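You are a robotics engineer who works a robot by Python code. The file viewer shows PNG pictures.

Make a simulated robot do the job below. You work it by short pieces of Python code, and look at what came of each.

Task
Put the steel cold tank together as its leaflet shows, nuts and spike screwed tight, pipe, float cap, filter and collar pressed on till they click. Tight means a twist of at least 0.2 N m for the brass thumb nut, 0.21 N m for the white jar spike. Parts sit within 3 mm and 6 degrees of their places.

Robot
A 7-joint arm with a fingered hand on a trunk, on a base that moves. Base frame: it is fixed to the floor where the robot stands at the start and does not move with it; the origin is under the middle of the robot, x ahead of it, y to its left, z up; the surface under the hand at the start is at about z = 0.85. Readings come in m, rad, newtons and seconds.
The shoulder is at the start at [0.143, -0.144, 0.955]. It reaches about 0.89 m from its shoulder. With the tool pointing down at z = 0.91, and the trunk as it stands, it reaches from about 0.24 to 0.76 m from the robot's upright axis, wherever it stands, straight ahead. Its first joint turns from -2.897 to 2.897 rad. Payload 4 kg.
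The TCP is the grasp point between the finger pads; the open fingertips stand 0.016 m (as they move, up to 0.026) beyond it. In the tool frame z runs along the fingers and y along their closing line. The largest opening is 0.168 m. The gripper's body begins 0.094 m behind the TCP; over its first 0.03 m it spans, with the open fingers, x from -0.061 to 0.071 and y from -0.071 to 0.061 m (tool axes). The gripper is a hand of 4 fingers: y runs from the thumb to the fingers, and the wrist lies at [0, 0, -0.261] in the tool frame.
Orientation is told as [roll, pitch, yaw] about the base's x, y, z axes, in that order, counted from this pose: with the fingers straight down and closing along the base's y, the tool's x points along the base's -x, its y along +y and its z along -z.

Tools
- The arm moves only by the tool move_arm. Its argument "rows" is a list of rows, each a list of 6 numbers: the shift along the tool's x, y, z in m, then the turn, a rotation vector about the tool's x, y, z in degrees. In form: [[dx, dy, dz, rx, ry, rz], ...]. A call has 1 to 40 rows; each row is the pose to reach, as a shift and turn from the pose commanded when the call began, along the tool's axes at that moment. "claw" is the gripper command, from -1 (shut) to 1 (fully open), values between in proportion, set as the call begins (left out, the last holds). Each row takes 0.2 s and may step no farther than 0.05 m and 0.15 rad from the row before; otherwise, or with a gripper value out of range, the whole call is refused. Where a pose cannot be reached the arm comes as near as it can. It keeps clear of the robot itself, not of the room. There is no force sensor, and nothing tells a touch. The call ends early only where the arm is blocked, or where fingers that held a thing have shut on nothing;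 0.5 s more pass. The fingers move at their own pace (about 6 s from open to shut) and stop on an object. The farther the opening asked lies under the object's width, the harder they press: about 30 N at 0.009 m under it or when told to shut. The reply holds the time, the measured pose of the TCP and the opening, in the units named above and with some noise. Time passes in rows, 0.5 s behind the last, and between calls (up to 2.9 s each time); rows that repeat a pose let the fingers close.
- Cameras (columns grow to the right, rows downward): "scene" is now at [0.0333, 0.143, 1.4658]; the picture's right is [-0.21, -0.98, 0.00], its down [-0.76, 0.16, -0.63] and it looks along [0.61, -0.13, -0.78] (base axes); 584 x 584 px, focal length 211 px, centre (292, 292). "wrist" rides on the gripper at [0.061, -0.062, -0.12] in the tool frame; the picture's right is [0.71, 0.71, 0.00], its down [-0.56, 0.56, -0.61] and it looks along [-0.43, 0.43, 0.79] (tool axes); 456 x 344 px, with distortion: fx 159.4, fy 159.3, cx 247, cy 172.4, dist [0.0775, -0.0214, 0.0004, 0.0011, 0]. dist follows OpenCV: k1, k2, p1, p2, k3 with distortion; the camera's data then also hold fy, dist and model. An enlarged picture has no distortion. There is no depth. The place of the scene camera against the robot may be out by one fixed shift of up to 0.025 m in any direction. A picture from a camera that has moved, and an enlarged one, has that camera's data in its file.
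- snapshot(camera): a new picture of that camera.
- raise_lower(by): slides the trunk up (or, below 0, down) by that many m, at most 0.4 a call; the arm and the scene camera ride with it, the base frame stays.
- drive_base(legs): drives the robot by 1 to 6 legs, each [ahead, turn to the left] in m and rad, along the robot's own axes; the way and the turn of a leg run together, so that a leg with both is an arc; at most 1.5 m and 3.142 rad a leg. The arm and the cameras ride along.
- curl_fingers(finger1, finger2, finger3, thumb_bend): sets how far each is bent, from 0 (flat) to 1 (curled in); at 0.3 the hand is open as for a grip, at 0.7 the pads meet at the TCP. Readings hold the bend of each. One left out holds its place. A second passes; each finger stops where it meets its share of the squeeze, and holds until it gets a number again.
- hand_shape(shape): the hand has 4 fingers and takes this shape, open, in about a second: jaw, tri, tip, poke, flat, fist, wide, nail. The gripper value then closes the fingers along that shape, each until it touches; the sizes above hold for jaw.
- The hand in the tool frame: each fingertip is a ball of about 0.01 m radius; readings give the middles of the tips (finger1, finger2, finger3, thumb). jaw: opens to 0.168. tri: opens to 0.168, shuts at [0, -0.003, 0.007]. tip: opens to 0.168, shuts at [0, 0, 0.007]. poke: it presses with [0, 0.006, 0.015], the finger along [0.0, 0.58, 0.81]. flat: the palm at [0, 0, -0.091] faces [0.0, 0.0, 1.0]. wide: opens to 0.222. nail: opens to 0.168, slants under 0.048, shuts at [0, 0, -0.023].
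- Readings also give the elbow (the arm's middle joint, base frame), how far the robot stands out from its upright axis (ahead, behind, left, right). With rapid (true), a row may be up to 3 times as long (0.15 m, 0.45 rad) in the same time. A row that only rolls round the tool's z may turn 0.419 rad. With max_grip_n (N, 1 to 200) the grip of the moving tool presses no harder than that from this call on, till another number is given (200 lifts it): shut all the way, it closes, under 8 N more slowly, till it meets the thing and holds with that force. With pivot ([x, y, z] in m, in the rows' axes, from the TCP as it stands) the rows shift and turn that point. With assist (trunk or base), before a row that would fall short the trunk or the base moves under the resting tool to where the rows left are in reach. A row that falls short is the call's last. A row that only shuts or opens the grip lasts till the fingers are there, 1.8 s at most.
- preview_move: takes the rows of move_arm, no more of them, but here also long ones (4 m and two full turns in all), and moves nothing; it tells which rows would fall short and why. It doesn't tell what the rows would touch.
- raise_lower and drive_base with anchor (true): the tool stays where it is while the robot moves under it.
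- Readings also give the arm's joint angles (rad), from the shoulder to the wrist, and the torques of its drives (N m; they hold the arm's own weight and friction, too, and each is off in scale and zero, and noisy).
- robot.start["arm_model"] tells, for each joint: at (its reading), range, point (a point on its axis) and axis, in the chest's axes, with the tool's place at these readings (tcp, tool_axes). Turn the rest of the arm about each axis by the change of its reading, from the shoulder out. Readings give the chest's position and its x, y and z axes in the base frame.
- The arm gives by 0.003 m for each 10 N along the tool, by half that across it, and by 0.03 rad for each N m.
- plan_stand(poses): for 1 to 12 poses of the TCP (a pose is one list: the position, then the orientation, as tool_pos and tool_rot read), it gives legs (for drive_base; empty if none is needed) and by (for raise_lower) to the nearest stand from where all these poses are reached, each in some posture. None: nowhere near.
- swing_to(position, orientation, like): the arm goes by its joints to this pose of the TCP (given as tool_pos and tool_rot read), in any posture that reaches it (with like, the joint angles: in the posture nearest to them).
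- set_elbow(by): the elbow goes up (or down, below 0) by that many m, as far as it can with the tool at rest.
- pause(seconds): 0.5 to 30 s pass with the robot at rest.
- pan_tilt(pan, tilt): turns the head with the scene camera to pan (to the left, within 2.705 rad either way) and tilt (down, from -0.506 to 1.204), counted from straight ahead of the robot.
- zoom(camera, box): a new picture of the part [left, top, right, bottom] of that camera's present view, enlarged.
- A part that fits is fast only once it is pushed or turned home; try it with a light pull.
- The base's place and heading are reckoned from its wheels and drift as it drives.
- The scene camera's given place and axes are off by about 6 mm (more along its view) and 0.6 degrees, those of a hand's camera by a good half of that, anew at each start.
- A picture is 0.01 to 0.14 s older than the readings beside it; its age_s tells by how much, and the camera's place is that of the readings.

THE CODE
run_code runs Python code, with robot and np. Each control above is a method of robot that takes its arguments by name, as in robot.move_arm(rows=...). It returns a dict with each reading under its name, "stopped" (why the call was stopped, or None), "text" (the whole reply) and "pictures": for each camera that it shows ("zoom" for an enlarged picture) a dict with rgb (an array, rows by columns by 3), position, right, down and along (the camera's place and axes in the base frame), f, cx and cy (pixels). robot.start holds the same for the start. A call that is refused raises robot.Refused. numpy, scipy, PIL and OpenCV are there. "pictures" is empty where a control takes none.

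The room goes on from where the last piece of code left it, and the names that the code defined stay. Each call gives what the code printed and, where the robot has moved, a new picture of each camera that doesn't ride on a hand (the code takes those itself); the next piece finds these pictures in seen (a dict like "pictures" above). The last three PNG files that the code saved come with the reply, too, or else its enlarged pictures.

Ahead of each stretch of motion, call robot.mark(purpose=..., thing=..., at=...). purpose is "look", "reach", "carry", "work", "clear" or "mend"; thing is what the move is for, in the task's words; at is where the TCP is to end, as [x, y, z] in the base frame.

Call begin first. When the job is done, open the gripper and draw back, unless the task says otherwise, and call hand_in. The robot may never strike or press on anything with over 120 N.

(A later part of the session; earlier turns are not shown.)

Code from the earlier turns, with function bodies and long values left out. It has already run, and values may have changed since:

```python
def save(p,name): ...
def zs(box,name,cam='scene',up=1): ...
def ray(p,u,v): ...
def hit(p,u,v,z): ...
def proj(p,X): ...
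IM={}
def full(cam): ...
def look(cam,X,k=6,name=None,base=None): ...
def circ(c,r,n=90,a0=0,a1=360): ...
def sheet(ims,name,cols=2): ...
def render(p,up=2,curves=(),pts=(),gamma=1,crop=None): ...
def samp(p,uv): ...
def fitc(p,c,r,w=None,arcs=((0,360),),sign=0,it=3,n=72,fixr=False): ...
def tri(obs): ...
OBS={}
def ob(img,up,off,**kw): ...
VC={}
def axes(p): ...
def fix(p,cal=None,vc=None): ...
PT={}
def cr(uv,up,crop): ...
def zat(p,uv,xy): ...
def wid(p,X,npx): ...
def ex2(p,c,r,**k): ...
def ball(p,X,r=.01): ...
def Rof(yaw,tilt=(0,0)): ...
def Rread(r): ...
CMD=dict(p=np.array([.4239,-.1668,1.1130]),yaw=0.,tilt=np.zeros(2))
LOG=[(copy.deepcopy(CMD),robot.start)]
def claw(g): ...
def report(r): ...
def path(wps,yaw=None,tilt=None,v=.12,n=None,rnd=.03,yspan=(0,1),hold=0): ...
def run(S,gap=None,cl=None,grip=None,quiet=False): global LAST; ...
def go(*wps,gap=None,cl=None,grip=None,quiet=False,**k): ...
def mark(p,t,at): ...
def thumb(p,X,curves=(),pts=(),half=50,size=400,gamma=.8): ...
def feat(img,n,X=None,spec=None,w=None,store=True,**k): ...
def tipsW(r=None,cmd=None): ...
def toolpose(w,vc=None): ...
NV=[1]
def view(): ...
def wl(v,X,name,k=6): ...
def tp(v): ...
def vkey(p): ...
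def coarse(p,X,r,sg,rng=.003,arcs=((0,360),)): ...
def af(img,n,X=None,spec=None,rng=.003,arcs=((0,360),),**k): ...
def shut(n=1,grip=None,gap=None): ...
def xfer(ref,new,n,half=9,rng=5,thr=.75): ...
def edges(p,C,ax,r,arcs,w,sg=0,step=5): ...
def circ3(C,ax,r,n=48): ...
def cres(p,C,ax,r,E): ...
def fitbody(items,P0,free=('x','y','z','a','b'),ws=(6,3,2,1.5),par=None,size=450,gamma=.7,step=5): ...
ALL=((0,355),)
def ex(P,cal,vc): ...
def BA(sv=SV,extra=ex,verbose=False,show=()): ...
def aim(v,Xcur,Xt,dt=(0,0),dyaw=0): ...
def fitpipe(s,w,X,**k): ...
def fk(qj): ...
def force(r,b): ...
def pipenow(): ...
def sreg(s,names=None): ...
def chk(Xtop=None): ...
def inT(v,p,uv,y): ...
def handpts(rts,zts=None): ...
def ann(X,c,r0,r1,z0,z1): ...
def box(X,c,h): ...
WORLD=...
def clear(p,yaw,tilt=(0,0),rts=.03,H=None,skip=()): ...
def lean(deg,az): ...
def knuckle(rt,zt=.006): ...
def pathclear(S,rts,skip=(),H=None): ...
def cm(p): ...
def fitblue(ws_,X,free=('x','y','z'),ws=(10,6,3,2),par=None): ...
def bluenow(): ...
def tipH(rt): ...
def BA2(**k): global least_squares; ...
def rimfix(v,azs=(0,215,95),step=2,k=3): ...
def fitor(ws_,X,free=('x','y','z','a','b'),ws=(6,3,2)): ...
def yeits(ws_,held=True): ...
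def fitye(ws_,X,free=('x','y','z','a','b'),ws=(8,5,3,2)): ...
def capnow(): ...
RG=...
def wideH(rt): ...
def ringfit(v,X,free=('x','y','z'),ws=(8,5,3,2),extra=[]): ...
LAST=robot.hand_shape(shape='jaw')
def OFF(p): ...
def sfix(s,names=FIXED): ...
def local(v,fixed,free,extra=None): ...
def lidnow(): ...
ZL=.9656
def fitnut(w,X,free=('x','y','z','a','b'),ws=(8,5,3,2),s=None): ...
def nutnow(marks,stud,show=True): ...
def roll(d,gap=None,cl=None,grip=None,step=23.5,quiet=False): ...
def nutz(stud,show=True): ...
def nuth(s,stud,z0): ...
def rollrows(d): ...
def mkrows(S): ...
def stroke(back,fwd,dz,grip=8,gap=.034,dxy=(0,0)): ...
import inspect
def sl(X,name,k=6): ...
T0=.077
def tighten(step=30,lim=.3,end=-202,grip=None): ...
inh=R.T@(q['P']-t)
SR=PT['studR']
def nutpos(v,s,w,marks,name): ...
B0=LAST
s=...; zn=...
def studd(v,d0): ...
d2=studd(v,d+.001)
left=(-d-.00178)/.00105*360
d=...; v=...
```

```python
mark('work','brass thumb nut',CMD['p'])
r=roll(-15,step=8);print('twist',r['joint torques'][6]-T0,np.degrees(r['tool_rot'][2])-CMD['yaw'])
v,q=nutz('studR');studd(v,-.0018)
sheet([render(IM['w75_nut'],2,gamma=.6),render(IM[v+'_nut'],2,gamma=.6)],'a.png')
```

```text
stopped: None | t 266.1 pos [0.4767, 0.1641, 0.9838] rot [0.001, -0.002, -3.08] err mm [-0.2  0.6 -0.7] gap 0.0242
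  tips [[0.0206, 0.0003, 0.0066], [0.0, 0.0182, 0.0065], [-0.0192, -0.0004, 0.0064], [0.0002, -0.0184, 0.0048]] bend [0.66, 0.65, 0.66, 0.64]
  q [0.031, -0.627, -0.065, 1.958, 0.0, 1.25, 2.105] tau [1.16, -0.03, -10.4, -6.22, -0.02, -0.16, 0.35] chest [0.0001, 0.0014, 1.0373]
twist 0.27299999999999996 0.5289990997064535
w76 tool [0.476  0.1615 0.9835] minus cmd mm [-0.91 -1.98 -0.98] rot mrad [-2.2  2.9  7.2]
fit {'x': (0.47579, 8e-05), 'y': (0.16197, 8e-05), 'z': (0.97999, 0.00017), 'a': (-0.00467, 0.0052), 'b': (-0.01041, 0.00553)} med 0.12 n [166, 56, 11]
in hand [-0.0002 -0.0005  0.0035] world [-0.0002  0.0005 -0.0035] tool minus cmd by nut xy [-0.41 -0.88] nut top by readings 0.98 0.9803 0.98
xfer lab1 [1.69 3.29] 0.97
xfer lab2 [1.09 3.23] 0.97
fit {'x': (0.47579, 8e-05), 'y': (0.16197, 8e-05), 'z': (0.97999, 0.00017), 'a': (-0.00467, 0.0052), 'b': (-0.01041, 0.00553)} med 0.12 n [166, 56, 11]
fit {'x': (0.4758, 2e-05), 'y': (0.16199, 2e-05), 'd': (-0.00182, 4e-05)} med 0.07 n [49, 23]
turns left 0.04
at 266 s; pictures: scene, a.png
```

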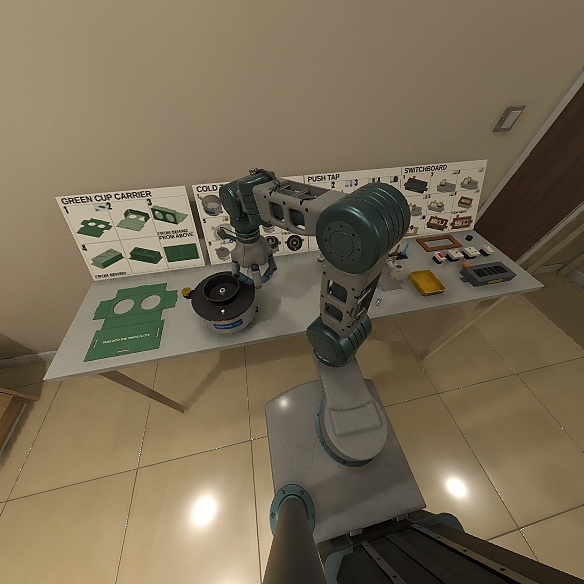

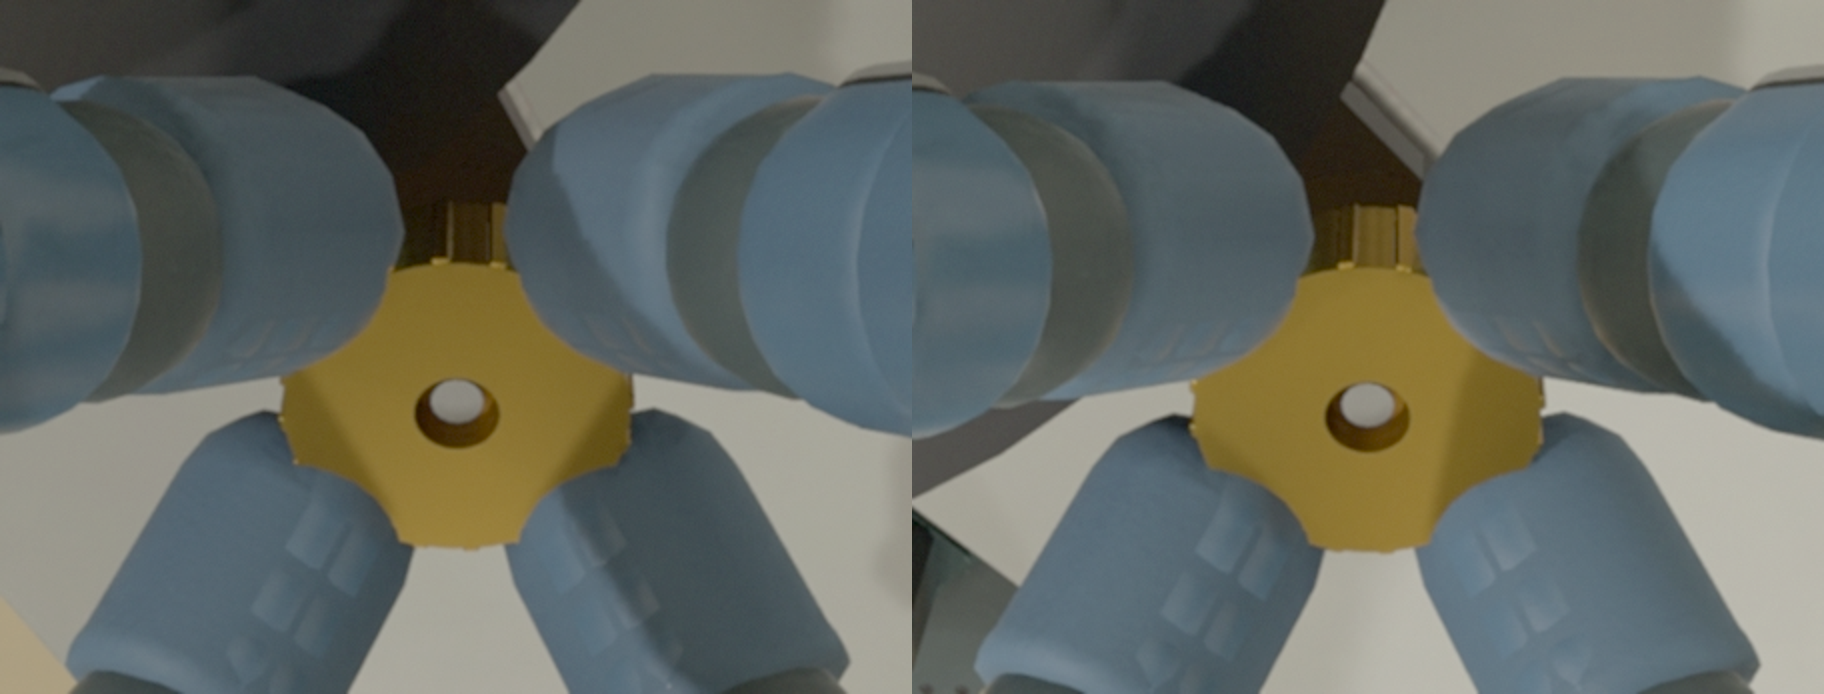

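```python
mark('work','brass thumb nut',CMD['p'])
r=roll(-15,step=8);print('twist',r['joint torques'][6]-T0,np.degrees(r['tool_rot'][2])-CMD['yaw'])
v,q=nutz('studR');studd(v,-.0018)
sheet([render(IM['w76_nut'],2,gamma=.6),render(IM[v+'_nut'],2,gamma=.6)],'a.png')
```

```text
stopped: None | t 266.9 pos [0.4767, 0.1641, 0.9839] rot [0.002, -0.001, 2.95] err mm [-0.2  0.6 -0.6] gap 0.0248
  tips [[0.0206, 0.0003, 0.0066], [0.0, 0.0199, 0.0067], [-0.0192, -0.0004, 0.0064], [0.0002, -0.0184, 0.0048]] bend [0.65, 0.65, 0.66, 0.64]
  q [-0.007, -0.572, -0.077, 1.972, 0.0, 1.25, 2.342] tau [0.91, -0.45, -9.37, -6.31, 0.22, -0.03, 0.53] chest [0.0001, 0.0013, 1.0373]
twist 0.453 361.02254956359286
w77 tool [0.4754 0.1621 0.9843] minus cmd mm [-1.49 -1.36 -0.23] rot mrad [-2.5  3.5 18. ]
fit {'x': (0.47729, 0.00035), 'y': (0.16395, 0.0002), 'z': (0.97931, 0.00057), 'a': (0.36898, 0.01257), 'b': (0.67128, 0.07229)} med 0.45 n [58, 12, 2]
in hand [ 0.0015 -0.0022  0.005 ] world [ 0.0019  0.0018 -0.005 ] tool minus cmd by nut xy [-2.48 -2.25] nut top by readings 0.9793 0.9789 0.9785
xfer lab1 [1.37 2.7 ] 0.97
xfer lab2 [0.96 2.73] 0.97
fit {'x': (0.47729, 0.00035), 'y': (0.16395, 0.0002), 'z': (0.97931, 0.00057), 'a': (0.36898, 0.01257), 'b': (0.67128, 0.07229)} med 0.45 n [58, 12, 2]
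fit {'x': (0.47651, 5e-05), 'y': (0.16373, 5e-05), 'd': (-0.00401, 0.00011)} med 0.45 n [23, 11]
turns left 2.13
at 267 s; pictures: scene, a.png
```

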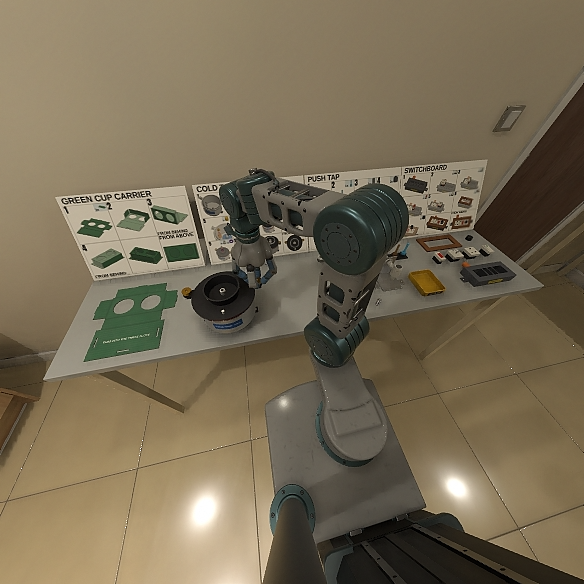

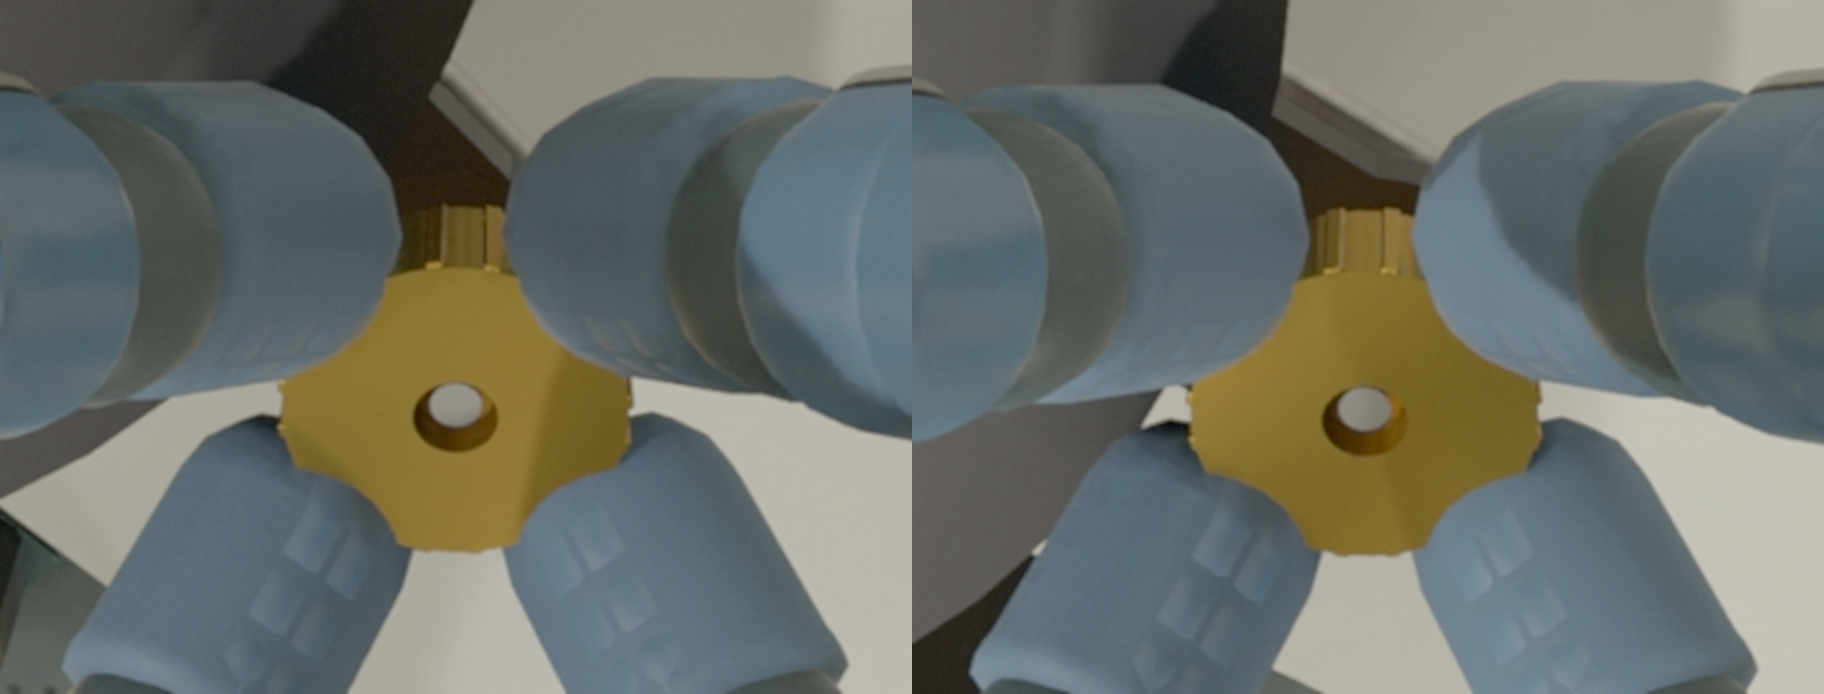

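```python
WORLD['nutR']=lambda X:ann(X,PT['studR'][:2],0,.014,ZL,.9801)
mark('clear','brass thumb nut',[.485,.135,1.05])
run(np.r_[CMD['p'],CMD['yaw'],CMD['tilt']][None],gap=.036,quiet=True);print(LAST['finger_gap'],LAST['joint torques'])
assert LAST['finger_gap']>.031
S=path([np.r_[CMD['p'][:2],1.04],[.485,.135,1.05]],yaw=-172,v=.09,yspan=(.3,1));print(len(S),pathclear(S,.028,skip=('nutR',)),clear(S[-1,:3],S[-1,3],rts=[.124,.094,.124,.094]))
run(S)
PW=PT['purple'].copy()
mark('reach','purple washer',np.r_[PW[:2],.866])
r=robot.hand_shape(shape='nail');print(r['text'])
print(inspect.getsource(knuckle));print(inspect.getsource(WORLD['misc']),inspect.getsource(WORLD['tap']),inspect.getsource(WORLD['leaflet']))
print([(l[1]['shape'],l[1]['finger_gap'],l[1]['fingertips']) for l in LOG if l[1]['shape'] in('nail','tip')][::3])
```

```text
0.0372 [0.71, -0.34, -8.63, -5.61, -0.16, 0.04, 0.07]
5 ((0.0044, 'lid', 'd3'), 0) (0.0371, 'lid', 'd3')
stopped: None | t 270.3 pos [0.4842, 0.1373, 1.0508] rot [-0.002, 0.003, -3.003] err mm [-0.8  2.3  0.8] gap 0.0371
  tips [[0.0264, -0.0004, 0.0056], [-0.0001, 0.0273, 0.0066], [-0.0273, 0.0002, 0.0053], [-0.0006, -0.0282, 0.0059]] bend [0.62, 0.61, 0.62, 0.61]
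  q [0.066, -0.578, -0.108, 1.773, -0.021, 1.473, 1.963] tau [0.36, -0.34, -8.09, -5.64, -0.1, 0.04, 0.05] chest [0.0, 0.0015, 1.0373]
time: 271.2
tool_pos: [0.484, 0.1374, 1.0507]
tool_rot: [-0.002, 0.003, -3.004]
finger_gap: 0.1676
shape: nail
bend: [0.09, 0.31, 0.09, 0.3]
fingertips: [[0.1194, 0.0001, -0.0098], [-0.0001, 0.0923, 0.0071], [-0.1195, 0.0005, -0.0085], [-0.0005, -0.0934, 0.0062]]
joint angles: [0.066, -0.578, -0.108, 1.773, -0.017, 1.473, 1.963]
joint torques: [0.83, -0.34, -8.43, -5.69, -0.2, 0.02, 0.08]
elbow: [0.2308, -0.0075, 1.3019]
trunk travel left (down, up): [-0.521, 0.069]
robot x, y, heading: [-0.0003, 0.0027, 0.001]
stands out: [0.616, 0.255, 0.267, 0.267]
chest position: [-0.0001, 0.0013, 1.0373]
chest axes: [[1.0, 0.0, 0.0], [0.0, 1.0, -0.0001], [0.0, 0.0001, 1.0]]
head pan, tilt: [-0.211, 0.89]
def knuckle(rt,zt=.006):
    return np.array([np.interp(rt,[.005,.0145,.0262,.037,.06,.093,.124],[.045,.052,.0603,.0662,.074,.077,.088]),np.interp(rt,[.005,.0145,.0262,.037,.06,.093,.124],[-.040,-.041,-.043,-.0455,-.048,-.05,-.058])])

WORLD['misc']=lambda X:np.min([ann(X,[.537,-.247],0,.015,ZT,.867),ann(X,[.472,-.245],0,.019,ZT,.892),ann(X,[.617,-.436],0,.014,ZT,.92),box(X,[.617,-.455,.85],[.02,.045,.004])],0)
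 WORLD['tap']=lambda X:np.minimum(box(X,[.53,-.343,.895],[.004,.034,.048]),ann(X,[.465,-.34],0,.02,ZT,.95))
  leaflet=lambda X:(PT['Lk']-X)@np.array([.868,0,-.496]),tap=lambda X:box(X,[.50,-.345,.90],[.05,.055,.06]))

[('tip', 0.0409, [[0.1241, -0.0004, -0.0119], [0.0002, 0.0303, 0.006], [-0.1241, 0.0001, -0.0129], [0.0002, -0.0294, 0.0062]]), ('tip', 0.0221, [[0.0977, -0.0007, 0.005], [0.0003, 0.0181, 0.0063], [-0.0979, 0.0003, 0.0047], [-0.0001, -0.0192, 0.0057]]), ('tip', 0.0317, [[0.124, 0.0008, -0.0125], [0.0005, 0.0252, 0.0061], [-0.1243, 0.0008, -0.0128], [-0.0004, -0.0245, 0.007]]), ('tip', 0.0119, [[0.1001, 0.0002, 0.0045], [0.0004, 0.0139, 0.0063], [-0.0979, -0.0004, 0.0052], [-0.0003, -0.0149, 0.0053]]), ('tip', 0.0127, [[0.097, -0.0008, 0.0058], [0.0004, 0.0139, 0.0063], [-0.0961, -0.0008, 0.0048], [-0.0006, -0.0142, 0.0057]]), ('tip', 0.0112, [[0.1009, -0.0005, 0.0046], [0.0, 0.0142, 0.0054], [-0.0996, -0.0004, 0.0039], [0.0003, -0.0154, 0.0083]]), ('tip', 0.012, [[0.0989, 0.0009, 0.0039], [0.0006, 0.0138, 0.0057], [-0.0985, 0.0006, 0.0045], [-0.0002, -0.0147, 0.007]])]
at 271 s; pictures: scene
```

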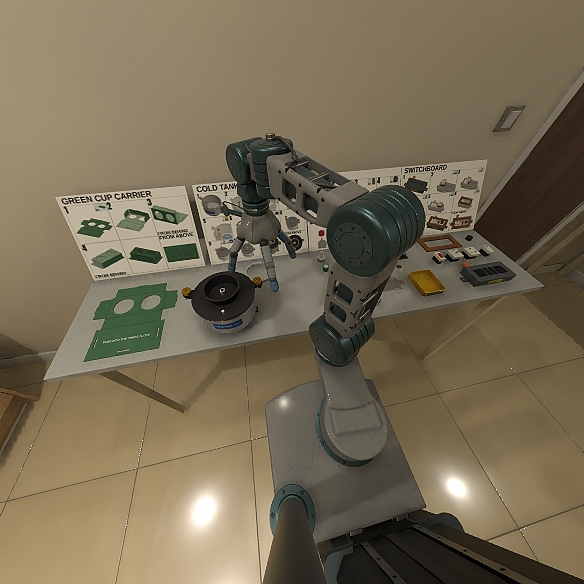

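```python
H=handpts([.124,.032,.124,.032],[-.012,.0065,-.012,.0065]);H2=handpts([.098,.027,.098,.027],[.005,.0065,.005,.0065])
print([(y,clear(np.r_[PW[:2],.866],y,H=H),clear(np.r_[PW[:2],.866],y,H=H2)) for y in (-50,-42,-35,-28,-20)])
S=path([cm(np.r_[PW[:2],1.03]),cm(np.r_[PW[:2],.895])],yaw=-30,v=.12,yspan=(0,.82),rnd=.07)
print(len(S),pathclear(S,0,H=H),pathclear(S[:12],0,H=handpts([.124,.094,.124,.094],[-.012,.0065,-.012,.0065])));pv=robot.preview_move(rows=mkrows(S))['text'];print(pv)
assert pv.startswith('every') and pathclear(S,0,H=H)[0][0]>.012
mark('reach','purple washer',np.r_[PW[:2],.866])
run(S,gap=.044);B0=LAST
v=view();w=wl(v,PW,'purple');t,R=tp(v);s=sl([.6,-.22,.89],'purple')
sheet([render(fix(v),1.3),render(fix(w),1.3,[circ(PW,.009,20),circ(PW,.017,30)]),render(fix(s),1.3,[circ(PW,.009,20)],gamma=.7)],'a.png',3)
```

```text
[(-50, (0.0088, 'misc', 'd3'), (0.0116, 'misc', 'd3')), (-42, (0.0127, 'misc', 'd3'), (0.0149, 'misc', 'd3')), (-35, (0.0141, 'leaflet', 'd2'), (0.0186, 'misc', 'd3')), (-28, (0.0072, 'leaflet', 'd2'), (0.0187, 'leaflet', 'd2')), (-20, (0.0011, 'leaflet', 'd2'), (0.0139, 'leaflet', 'd2'))]
27 ((0.0236, 'leaflet', 'd2'), 26) ((0.0363, 'lid', 'd3'), 1)
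every row is in reach
fingertips at the last pose, as now bent (base frame): [[0.496, -0.159, 0.905], [0.646, -0.14, 0.889], [0.703, -0.279, 0.905], [0.553, -0.3, 0.889]]
stopped: None | t 277.1 pos [0.6002, -0.2206, 0.8949] rot [0.001, -0.002, -0.524] err mm [-1.5 -0.7 -1.1] gap 0.0432
  tips [[0.1243, -0.0005, -0.0136], [-0.0004, 0.031, -0.0232], [-0.1245, -0.0001, -0.0136], [-0.0003, -0.031, -0.0225]] bend [0.04, 0.66, 0.04, 0.45]
  q [0.864, -0.649, 0.543, 1.463, -0.002, 1.134, -1.26] tau [0.1, 0.0, -16.87, -5.55, -0.16, 0.14, 0.05] chest [-0.0001, 0.0013, 1.0376]
w78 tool [ 0.6003 -0.2213  0.8946] minus cmd mm [-1.38 -1.33 -1.35] rot mrad [-0.7 -4.3  0.6]
at 277 s; pictures: scene
```

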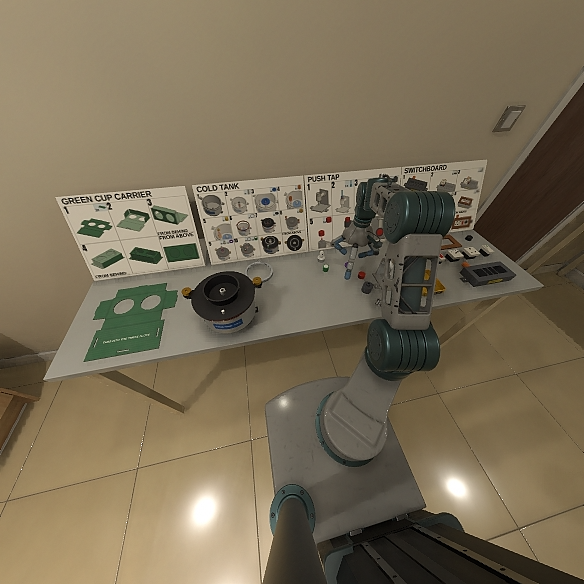

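```python
sheet([render(fix(v),1.9),render(fix(w),1.9,[circ(PW,.009,20),circ(PW,.017,30)])],'a.png',2)
s=sl([.6,-.22,.92],'purple2');sheet([render(fix(s),2.5,[circ(PW,.009,20)],gamma=.7)],'b.png')
```

```text
at 277 s; pictures: a.png, b.png
```

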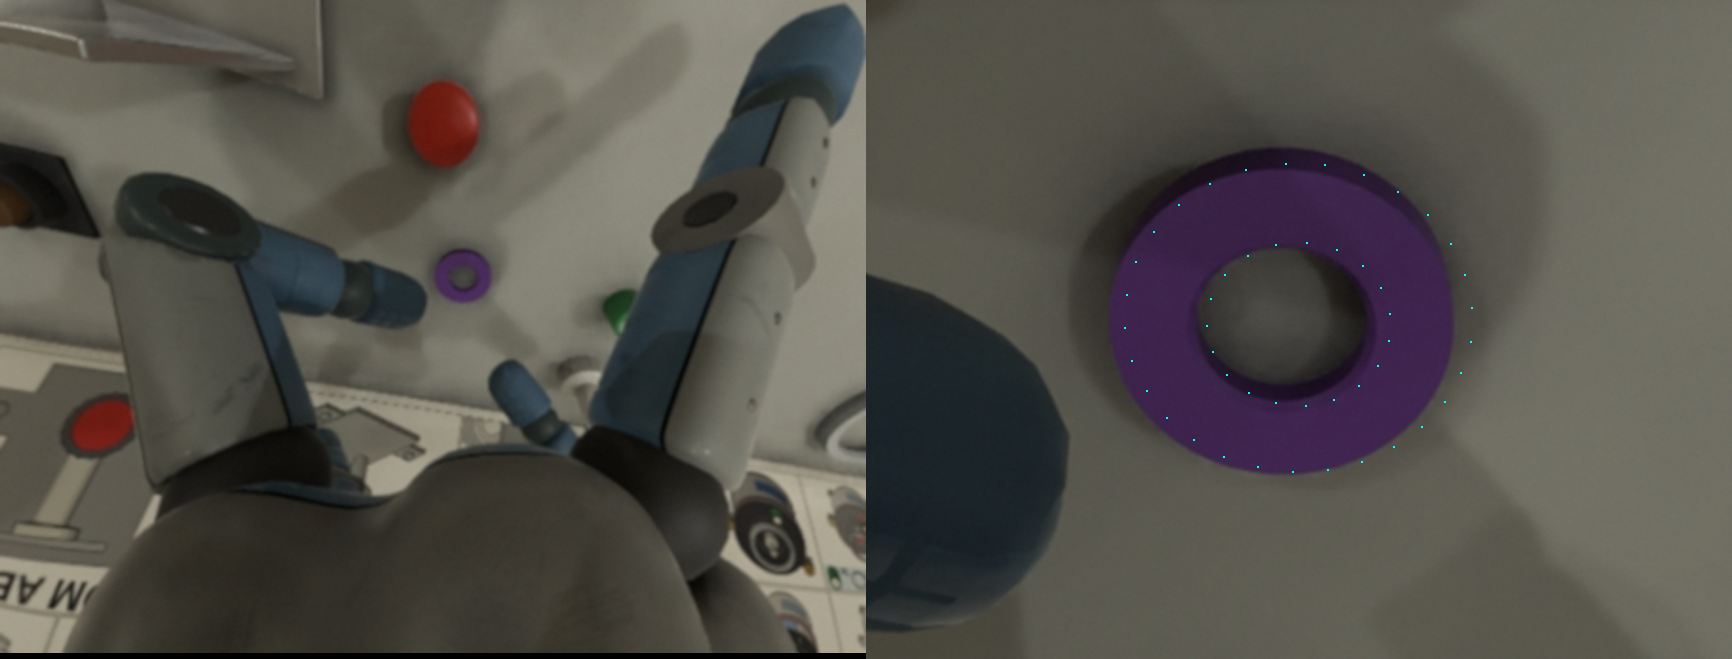

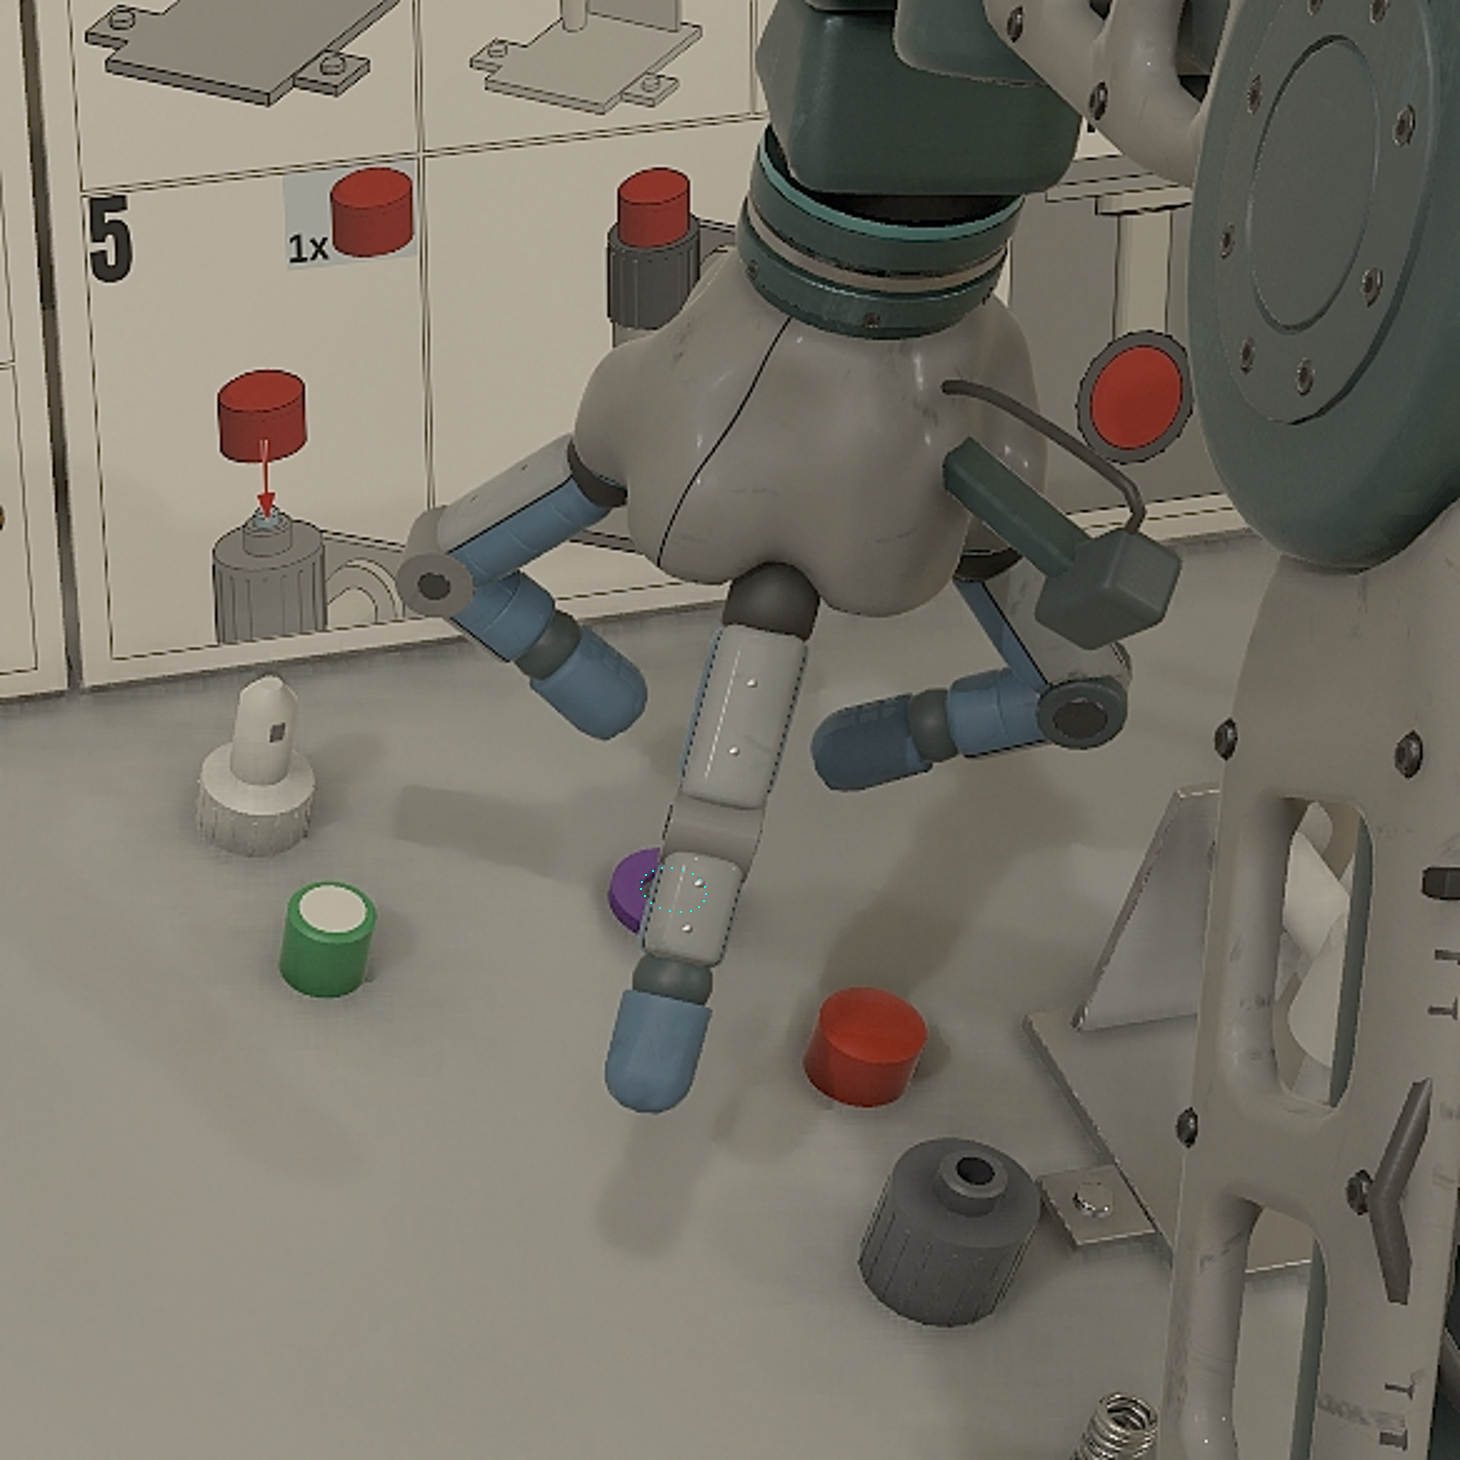

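```python
for i,l in enumerate(LOG):
    if l[0]['p'][2]<.88 or 95<l[1]['time']<116:print(i,l[1]['time'],l[1]['shape'],np.round(l[0]['p'],4),round(l[0]['yaw']),np.round(l[0]['tilt'],3),l[1]['tool_pos'][2],l[1]['finger_gap'],[(round(float(np.hypot(*t[:2])),4),t[2]) for t in l[1]['fingertips']],l[1]['joint torques'][2:4])
print({k:np.round(PT[k],4) for k in PT})
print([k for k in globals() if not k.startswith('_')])
```

```text
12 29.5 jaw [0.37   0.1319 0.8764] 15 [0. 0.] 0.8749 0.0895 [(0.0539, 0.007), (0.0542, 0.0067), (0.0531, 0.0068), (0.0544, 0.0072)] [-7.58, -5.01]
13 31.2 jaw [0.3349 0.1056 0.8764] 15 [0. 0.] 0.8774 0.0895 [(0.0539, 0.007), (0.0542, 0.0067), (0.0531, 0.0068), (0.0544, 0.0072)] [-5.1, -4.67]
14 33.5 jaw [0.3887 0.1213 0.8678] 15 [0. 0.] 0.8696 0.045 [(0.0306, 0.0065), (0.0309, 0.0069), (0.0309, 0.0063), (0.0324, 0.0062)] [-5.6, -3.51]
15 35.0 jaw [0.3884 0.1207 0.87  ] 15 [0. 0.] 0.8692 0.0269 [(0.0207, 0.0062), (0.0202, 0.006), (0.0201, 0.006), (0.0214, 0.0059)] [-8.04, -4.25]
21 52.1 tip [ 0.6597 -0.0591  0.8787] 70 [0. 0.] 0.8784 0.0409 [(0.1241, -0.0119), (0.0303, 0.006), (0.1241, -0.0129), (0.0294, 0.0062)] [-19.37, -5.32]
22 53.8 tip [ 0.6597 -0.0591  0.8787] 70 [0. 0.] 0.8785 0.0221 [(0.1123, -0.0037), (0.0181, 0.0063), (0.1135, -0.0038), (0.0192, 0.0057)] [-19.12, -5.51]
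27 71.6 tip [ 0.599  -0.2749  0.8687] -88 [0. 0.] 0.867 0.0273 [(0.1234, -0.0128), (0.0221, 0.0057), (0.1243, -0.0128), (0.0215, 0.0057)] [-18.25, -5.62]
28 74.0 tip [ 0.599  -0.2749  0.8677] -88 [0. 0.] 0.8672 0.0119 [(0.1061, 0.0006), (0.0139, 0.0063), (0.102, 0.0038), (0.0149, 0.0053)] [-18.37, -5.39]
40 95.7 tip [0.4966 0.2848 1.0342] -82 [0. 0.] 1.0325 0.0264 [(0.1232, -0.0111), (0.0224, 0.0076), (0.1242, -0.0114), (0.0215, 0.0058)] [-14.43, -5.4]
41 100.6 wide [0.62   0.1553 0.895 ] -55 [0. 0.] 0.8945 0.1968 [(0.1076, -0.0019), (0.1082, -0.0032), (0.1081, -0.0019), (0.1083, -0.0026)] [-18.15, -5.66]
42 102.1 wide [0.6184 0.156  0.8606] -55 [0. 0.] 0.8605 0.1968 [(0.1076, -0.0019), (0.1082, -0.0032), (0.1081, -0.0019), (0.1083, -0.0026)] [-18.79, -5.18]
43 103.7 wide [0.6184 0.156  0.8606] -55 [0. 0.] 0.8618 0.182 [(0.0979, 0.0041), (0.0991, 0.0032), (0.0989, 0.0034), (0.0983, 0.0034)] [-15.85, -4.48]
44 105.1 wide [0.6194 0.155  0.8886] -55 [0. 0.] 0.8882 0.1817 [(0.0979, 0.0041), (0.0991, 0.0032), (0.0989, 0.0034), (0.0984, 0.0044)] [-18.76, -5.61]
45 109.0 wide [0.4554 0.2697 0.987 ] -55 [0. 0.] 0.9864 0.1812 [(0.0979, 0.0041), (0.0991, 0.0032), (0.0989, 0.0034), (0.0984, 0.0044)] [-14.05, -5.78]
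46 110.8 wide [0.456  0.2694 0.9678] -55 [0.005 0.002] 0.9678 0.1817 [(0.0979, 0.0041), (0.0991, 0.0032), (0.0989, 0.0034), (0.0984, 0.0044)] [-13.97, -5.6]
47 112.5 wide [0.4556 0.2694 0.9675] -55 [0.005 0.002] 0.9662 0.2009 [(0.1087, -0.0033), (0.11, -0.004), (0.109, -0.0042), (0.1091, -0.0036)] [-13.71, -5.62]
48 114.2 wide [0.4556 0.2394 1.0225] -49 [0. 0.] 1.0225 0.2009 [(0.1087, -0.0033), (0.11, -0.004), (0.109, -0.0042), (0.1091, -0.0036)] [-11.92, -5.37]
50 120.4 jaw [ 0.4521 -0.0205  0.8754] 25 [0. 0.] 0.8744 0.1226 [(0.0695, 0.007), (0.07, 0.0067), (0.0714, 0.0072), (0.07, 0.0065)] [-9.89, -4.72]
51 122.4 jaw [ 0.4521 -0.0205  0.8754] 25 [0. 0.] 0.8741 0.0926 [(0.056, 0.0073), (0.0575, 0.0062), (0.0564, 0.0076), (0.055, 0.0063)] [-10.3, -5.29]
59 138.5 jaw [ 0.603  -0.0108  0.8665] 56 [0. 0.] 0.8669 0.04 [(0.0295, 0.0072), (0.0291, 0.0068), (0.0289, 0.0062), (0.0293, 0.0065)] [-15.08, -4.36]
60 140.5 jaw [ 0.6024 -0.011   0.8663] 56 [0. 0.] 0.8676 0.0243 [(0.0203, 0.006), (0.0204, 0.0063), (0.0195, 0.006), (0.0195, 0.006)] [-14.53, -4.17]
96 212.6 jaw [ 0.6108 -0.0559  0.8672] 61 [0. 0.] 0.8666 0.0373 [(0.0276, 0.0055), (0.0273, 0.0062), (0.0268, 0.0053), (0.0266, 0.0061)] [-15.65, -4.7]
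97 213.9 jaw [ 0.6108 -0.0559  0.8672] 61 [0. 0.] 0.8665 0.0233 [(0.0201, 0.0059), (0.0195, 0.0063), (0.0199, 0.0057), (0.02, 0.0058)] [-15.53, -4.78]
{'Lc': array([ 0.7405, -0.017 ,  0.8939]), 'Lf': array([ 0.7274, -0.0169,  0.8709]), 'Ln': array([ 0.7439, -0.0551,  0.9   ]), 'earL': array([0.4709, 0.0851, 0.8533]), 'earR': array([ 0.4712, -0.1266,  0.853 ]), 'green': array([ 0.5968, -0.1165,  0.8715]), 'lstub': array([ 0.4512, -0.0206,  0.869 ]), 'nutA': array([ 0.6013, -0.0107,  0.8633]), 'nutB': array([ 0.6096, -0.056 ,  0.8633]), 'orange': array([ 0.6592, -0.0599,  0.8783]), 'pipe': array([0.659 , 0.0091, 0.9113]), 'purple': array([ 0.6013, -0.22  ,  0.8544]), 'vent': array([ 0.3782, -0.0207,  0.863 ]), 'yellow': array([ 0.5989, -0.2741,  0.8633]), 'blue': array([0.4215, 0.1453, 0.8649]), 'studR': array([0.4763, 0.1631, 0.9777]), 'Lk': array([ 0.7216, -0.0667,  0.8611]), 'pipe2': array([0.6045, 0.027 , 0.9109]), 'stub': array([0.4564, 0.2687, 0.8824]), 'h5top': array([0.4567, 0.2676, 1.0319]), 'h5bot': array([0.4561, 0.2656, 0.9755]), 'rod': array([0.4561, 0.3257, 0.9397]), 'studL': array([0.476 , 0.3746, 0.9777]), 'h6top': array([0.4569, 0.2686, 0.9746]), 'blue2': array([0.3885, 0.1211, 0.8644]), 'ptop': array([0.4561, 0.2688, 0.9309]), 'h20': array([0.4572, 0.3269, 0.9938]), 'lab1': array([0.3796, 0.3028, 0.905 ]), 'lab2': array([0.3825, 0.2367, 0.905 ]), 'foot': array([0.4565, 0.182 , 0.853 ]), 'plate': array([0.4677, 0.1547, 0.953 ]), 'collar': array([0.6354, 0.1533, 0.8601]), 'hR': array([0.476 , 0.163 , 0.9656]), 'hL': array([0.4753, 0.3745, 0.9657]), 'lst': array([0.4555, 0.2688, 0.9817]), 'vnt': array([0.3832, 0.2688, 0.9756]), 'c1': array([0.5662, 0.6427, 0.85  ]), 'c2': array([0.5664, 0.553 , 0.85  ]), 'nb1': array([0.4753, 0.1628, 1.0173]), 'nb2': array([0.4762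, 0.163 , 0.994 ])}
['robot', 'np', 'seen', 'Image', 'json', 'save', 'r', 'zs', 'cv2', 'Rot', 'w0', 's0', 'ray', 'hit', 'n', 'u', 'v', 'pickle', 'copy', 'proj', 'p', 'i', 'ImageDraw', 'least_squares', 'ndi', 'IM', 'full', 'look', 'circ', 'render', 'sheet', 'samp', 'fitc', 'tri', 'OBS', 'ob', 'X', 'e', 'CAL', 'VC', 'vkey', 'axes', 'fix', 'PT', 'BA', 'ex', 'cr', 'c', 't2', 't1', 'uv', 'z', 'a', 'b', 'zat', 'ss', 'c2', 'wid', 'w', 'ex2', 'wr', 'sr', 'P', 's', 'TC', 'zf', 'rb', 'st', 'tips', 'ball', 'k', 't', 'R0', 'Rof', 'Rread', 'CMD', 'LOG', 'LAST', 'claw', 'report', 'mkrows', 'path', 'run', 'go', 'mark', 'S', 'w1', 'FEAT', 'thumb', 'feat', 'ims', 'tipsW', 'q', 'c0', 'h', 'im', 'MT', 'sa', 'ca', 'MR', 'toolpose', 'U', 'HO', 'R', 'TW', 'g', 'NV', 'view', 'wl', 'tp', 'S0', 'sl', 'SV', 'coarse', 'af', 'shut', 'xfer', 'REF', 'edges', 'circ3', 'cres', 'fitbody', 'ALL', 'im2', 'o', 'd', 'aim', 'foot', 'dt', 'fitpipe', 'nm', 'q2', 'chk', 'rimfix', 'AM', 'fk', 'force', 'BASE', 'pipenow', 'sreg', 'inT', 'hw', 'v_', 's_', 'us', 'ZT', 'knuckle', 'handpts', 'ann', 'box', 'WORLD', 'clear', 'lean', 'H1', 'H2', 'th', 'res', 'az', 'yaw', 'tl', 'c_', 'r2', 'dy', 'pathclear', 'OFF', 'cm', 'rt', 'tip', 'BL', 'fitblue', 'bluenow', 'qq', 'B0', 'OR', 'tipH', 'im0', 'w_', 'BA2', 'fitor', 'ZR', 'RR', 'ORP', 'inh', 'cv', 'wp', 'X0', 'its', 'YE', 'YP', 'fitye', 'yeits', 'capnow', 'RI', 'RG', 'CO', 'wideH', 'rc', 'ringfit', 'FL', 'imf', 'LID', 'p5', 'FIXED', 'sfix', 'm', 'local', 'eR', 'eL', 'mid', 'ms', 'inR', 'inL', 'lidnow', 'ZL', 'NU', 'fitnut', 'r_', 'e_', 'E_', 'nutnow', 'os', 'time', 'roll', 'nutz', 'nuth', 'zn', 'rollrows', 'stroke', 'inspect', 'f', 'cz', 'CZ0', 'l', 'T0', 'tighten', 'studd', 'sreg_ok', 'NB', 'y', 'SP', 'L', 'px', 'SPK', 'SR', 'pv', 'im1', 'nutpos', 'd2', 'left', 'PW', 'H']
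at 277 s; pictures: none, as the robot has not moved
```

```python
print(RG)
WA=dict(r=.0168,ri=.0089,h=-.0048)
def waits(w,arcs=ALL,low=((-50,50),)): return [(w,0,'ri',ALL,0),(w,0,'r',arcs,0),(w,'h','r',low,0),(w,'h','ri',((130,230),),0)]
im0=af(w,'purple',spec=(.017,1),rng=.004);sreg(v);t,R=tp(v)
q,im=fitbody(waits(w)+waits('s0_small')+waits('w0_small'),PW,free=('x','y','z','r','ri','h'),par=WA,ws=(4,3,2,1.5),size=500)
WA={k:q[k] for k in WA};PW=q['P'].copy()
mark('reach','purple washer',np.r_[PW[:2],.866])
r=robot.curl_fingers(finger1=.6,finger2=.6,finger3=.6,thumb_bend=.6);print(r['text']);LAST=r
v1=v;v=view();sheet(im[:2]+[render(fix(v),1.5)],'a.png',3)
```

```text
{'x': np.float64(0.6180473665943947), 'y': np.float64(0.1572899382900288), 'z': np.float64(0.8566310749405173), 'a': 0.0, 'b': 0.0, 'r': np.float64(0.09205516110819974), 'ri': np.float64(0.08605069904430712), 'h': np.float64(-0.006711943091150759), 'P': array([0.618 , 0.1573, 0.8566]), 'ax': array([0., 0., 1.])}
  coarse [-1.1 -2. ] w78_purple purple shift mm [-0.14 -0.19] r 16.81 e 0.54
w78 tool [ 0.6012 -0.2192  0.8954] minus cmd mm [-0.52  0.76 -0.64] rot mrad [-0.  -4.7  0.9]
fit {'x': (0.60132, 7e-05), 'y': (-0.21981, 3e-05), 'z': (0.8542, 0.00012), 'r': (0.01684, 4e-05), 'ri': (0.00836, 4e-05), 'h': (-0.00389, 0.00012)} med 0.36 n [41, 31, 8, 9, 69, 71, 21, 21, 0, 0, 0, 0]
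time: 278.4
tool_pos: [0.6006, -0.2208, 0.8951]
tool_rot: [0.001, -0.002, -0.524]
finger_gap: 0.0788
shape: fingers
bend: [0.31, 0.72, 0.31, 0.6]
fingertips: [[0.0912, 0.0001, 0.009], [0.0009, 0.0189, -0.017], [-0.0915, 0.0003, 0.0094], [0.0001, -0.015, -0.0077]]
joint angles: [0.864, -0.649, 0.543, 1.461, -0.002, 1.136, -1.262]
joint torques: [0.74, -0.32, -17.35, -5.45, -0.18, 0.08, 0.08]
elbow: [0.3288, -0.1608, 1.2419]
trunk travel left (down, up): [-0.521, 0.069]
robot x, y, heading: [-0.0003, 0.0027, 0.001]
stands out: [0.694, 0.255, 0.267, 0.293]
chest position: [-0.0001, 0.0012, 1.0376]
chest axes: [[1.0, 0.0, 0.0], [0.0, 1.0, 0.0], [0.0, 0.0, 1.0]]
head pan, tilt: [-0.211, 0.89]
at 278 s; pictures: scene
```

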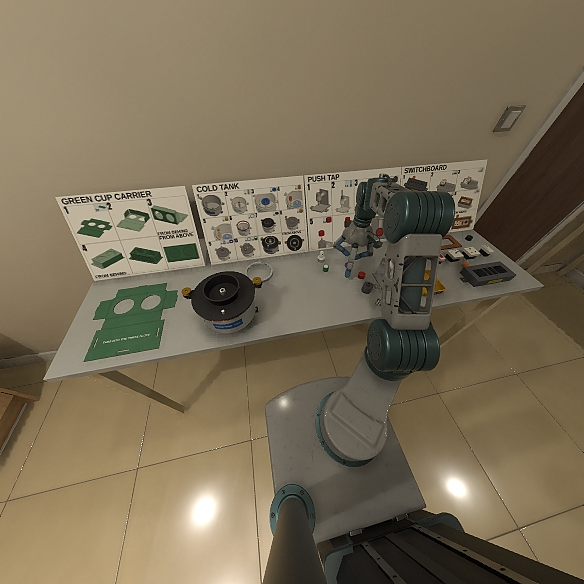

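```python
v2=view();s=sl([.6,-.22,.92],'purple3')
sheet([render(fix(v),1.4),render(fix(v2),1.4),render(fix(s),1.1,gamma=.7)]+im[:2],'a.png',3)
```

```text
at 278 s; pictures: a.png
```

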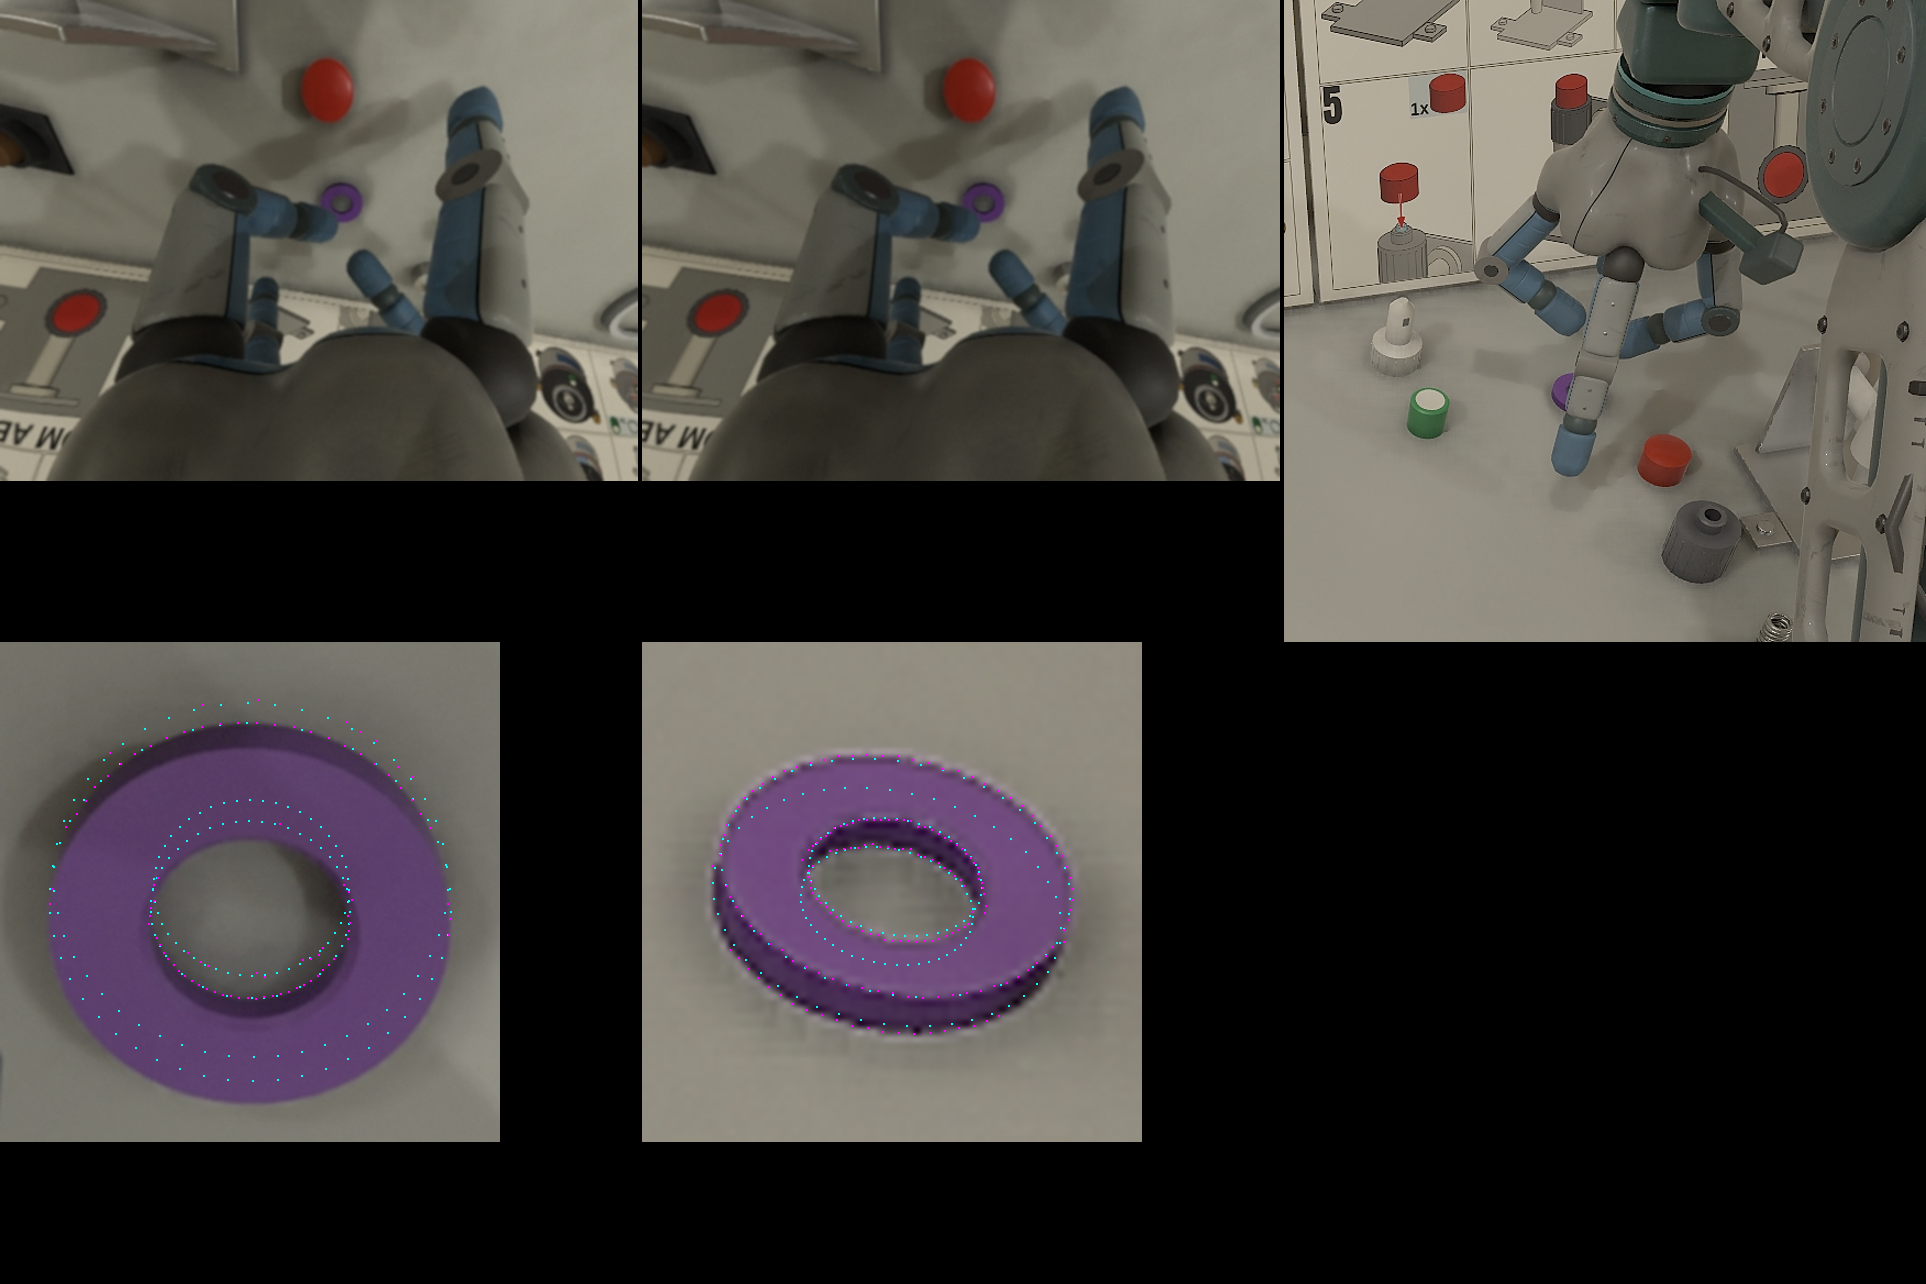

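```python
OBS.pop((w,'purple'));VC.pop(vkey(IM[w]))
mark('reach','purple washer',np.r_[PW[:2],.866])
go(CMD['p']+[0,0,.001],yaw=-38,n=4)
v=view();sheet([render(fix(v),1.6)],'a.png')
```

```text
stopped: None | t 279.8 pos [0.5998, -0.2191, 0.8966] rot [0.001, -0.002, -0.661] err mm [-1.9  0.8 -0.4] gap 0.0489
  tips [[0.0558, -0.0001, 0.0156], [-0.0001, 0.0139, -0.0095], [-0.0544, 0.0001, 0.0155], [0.0004, -0.0312, 0.0069]] bend [0.47, 0.72, 0.47, 0.6]
  q [0.846, -0.628, 0.536, 1.468, -0.002, 1.138, -1.127] tau [0.95, -0.36, -17.11, -5.53, -0.16, 0.11, 0.04] chest [-0.0001, 0.0012, 1.0376]
at 280 s; pictures: scene, a.png
```

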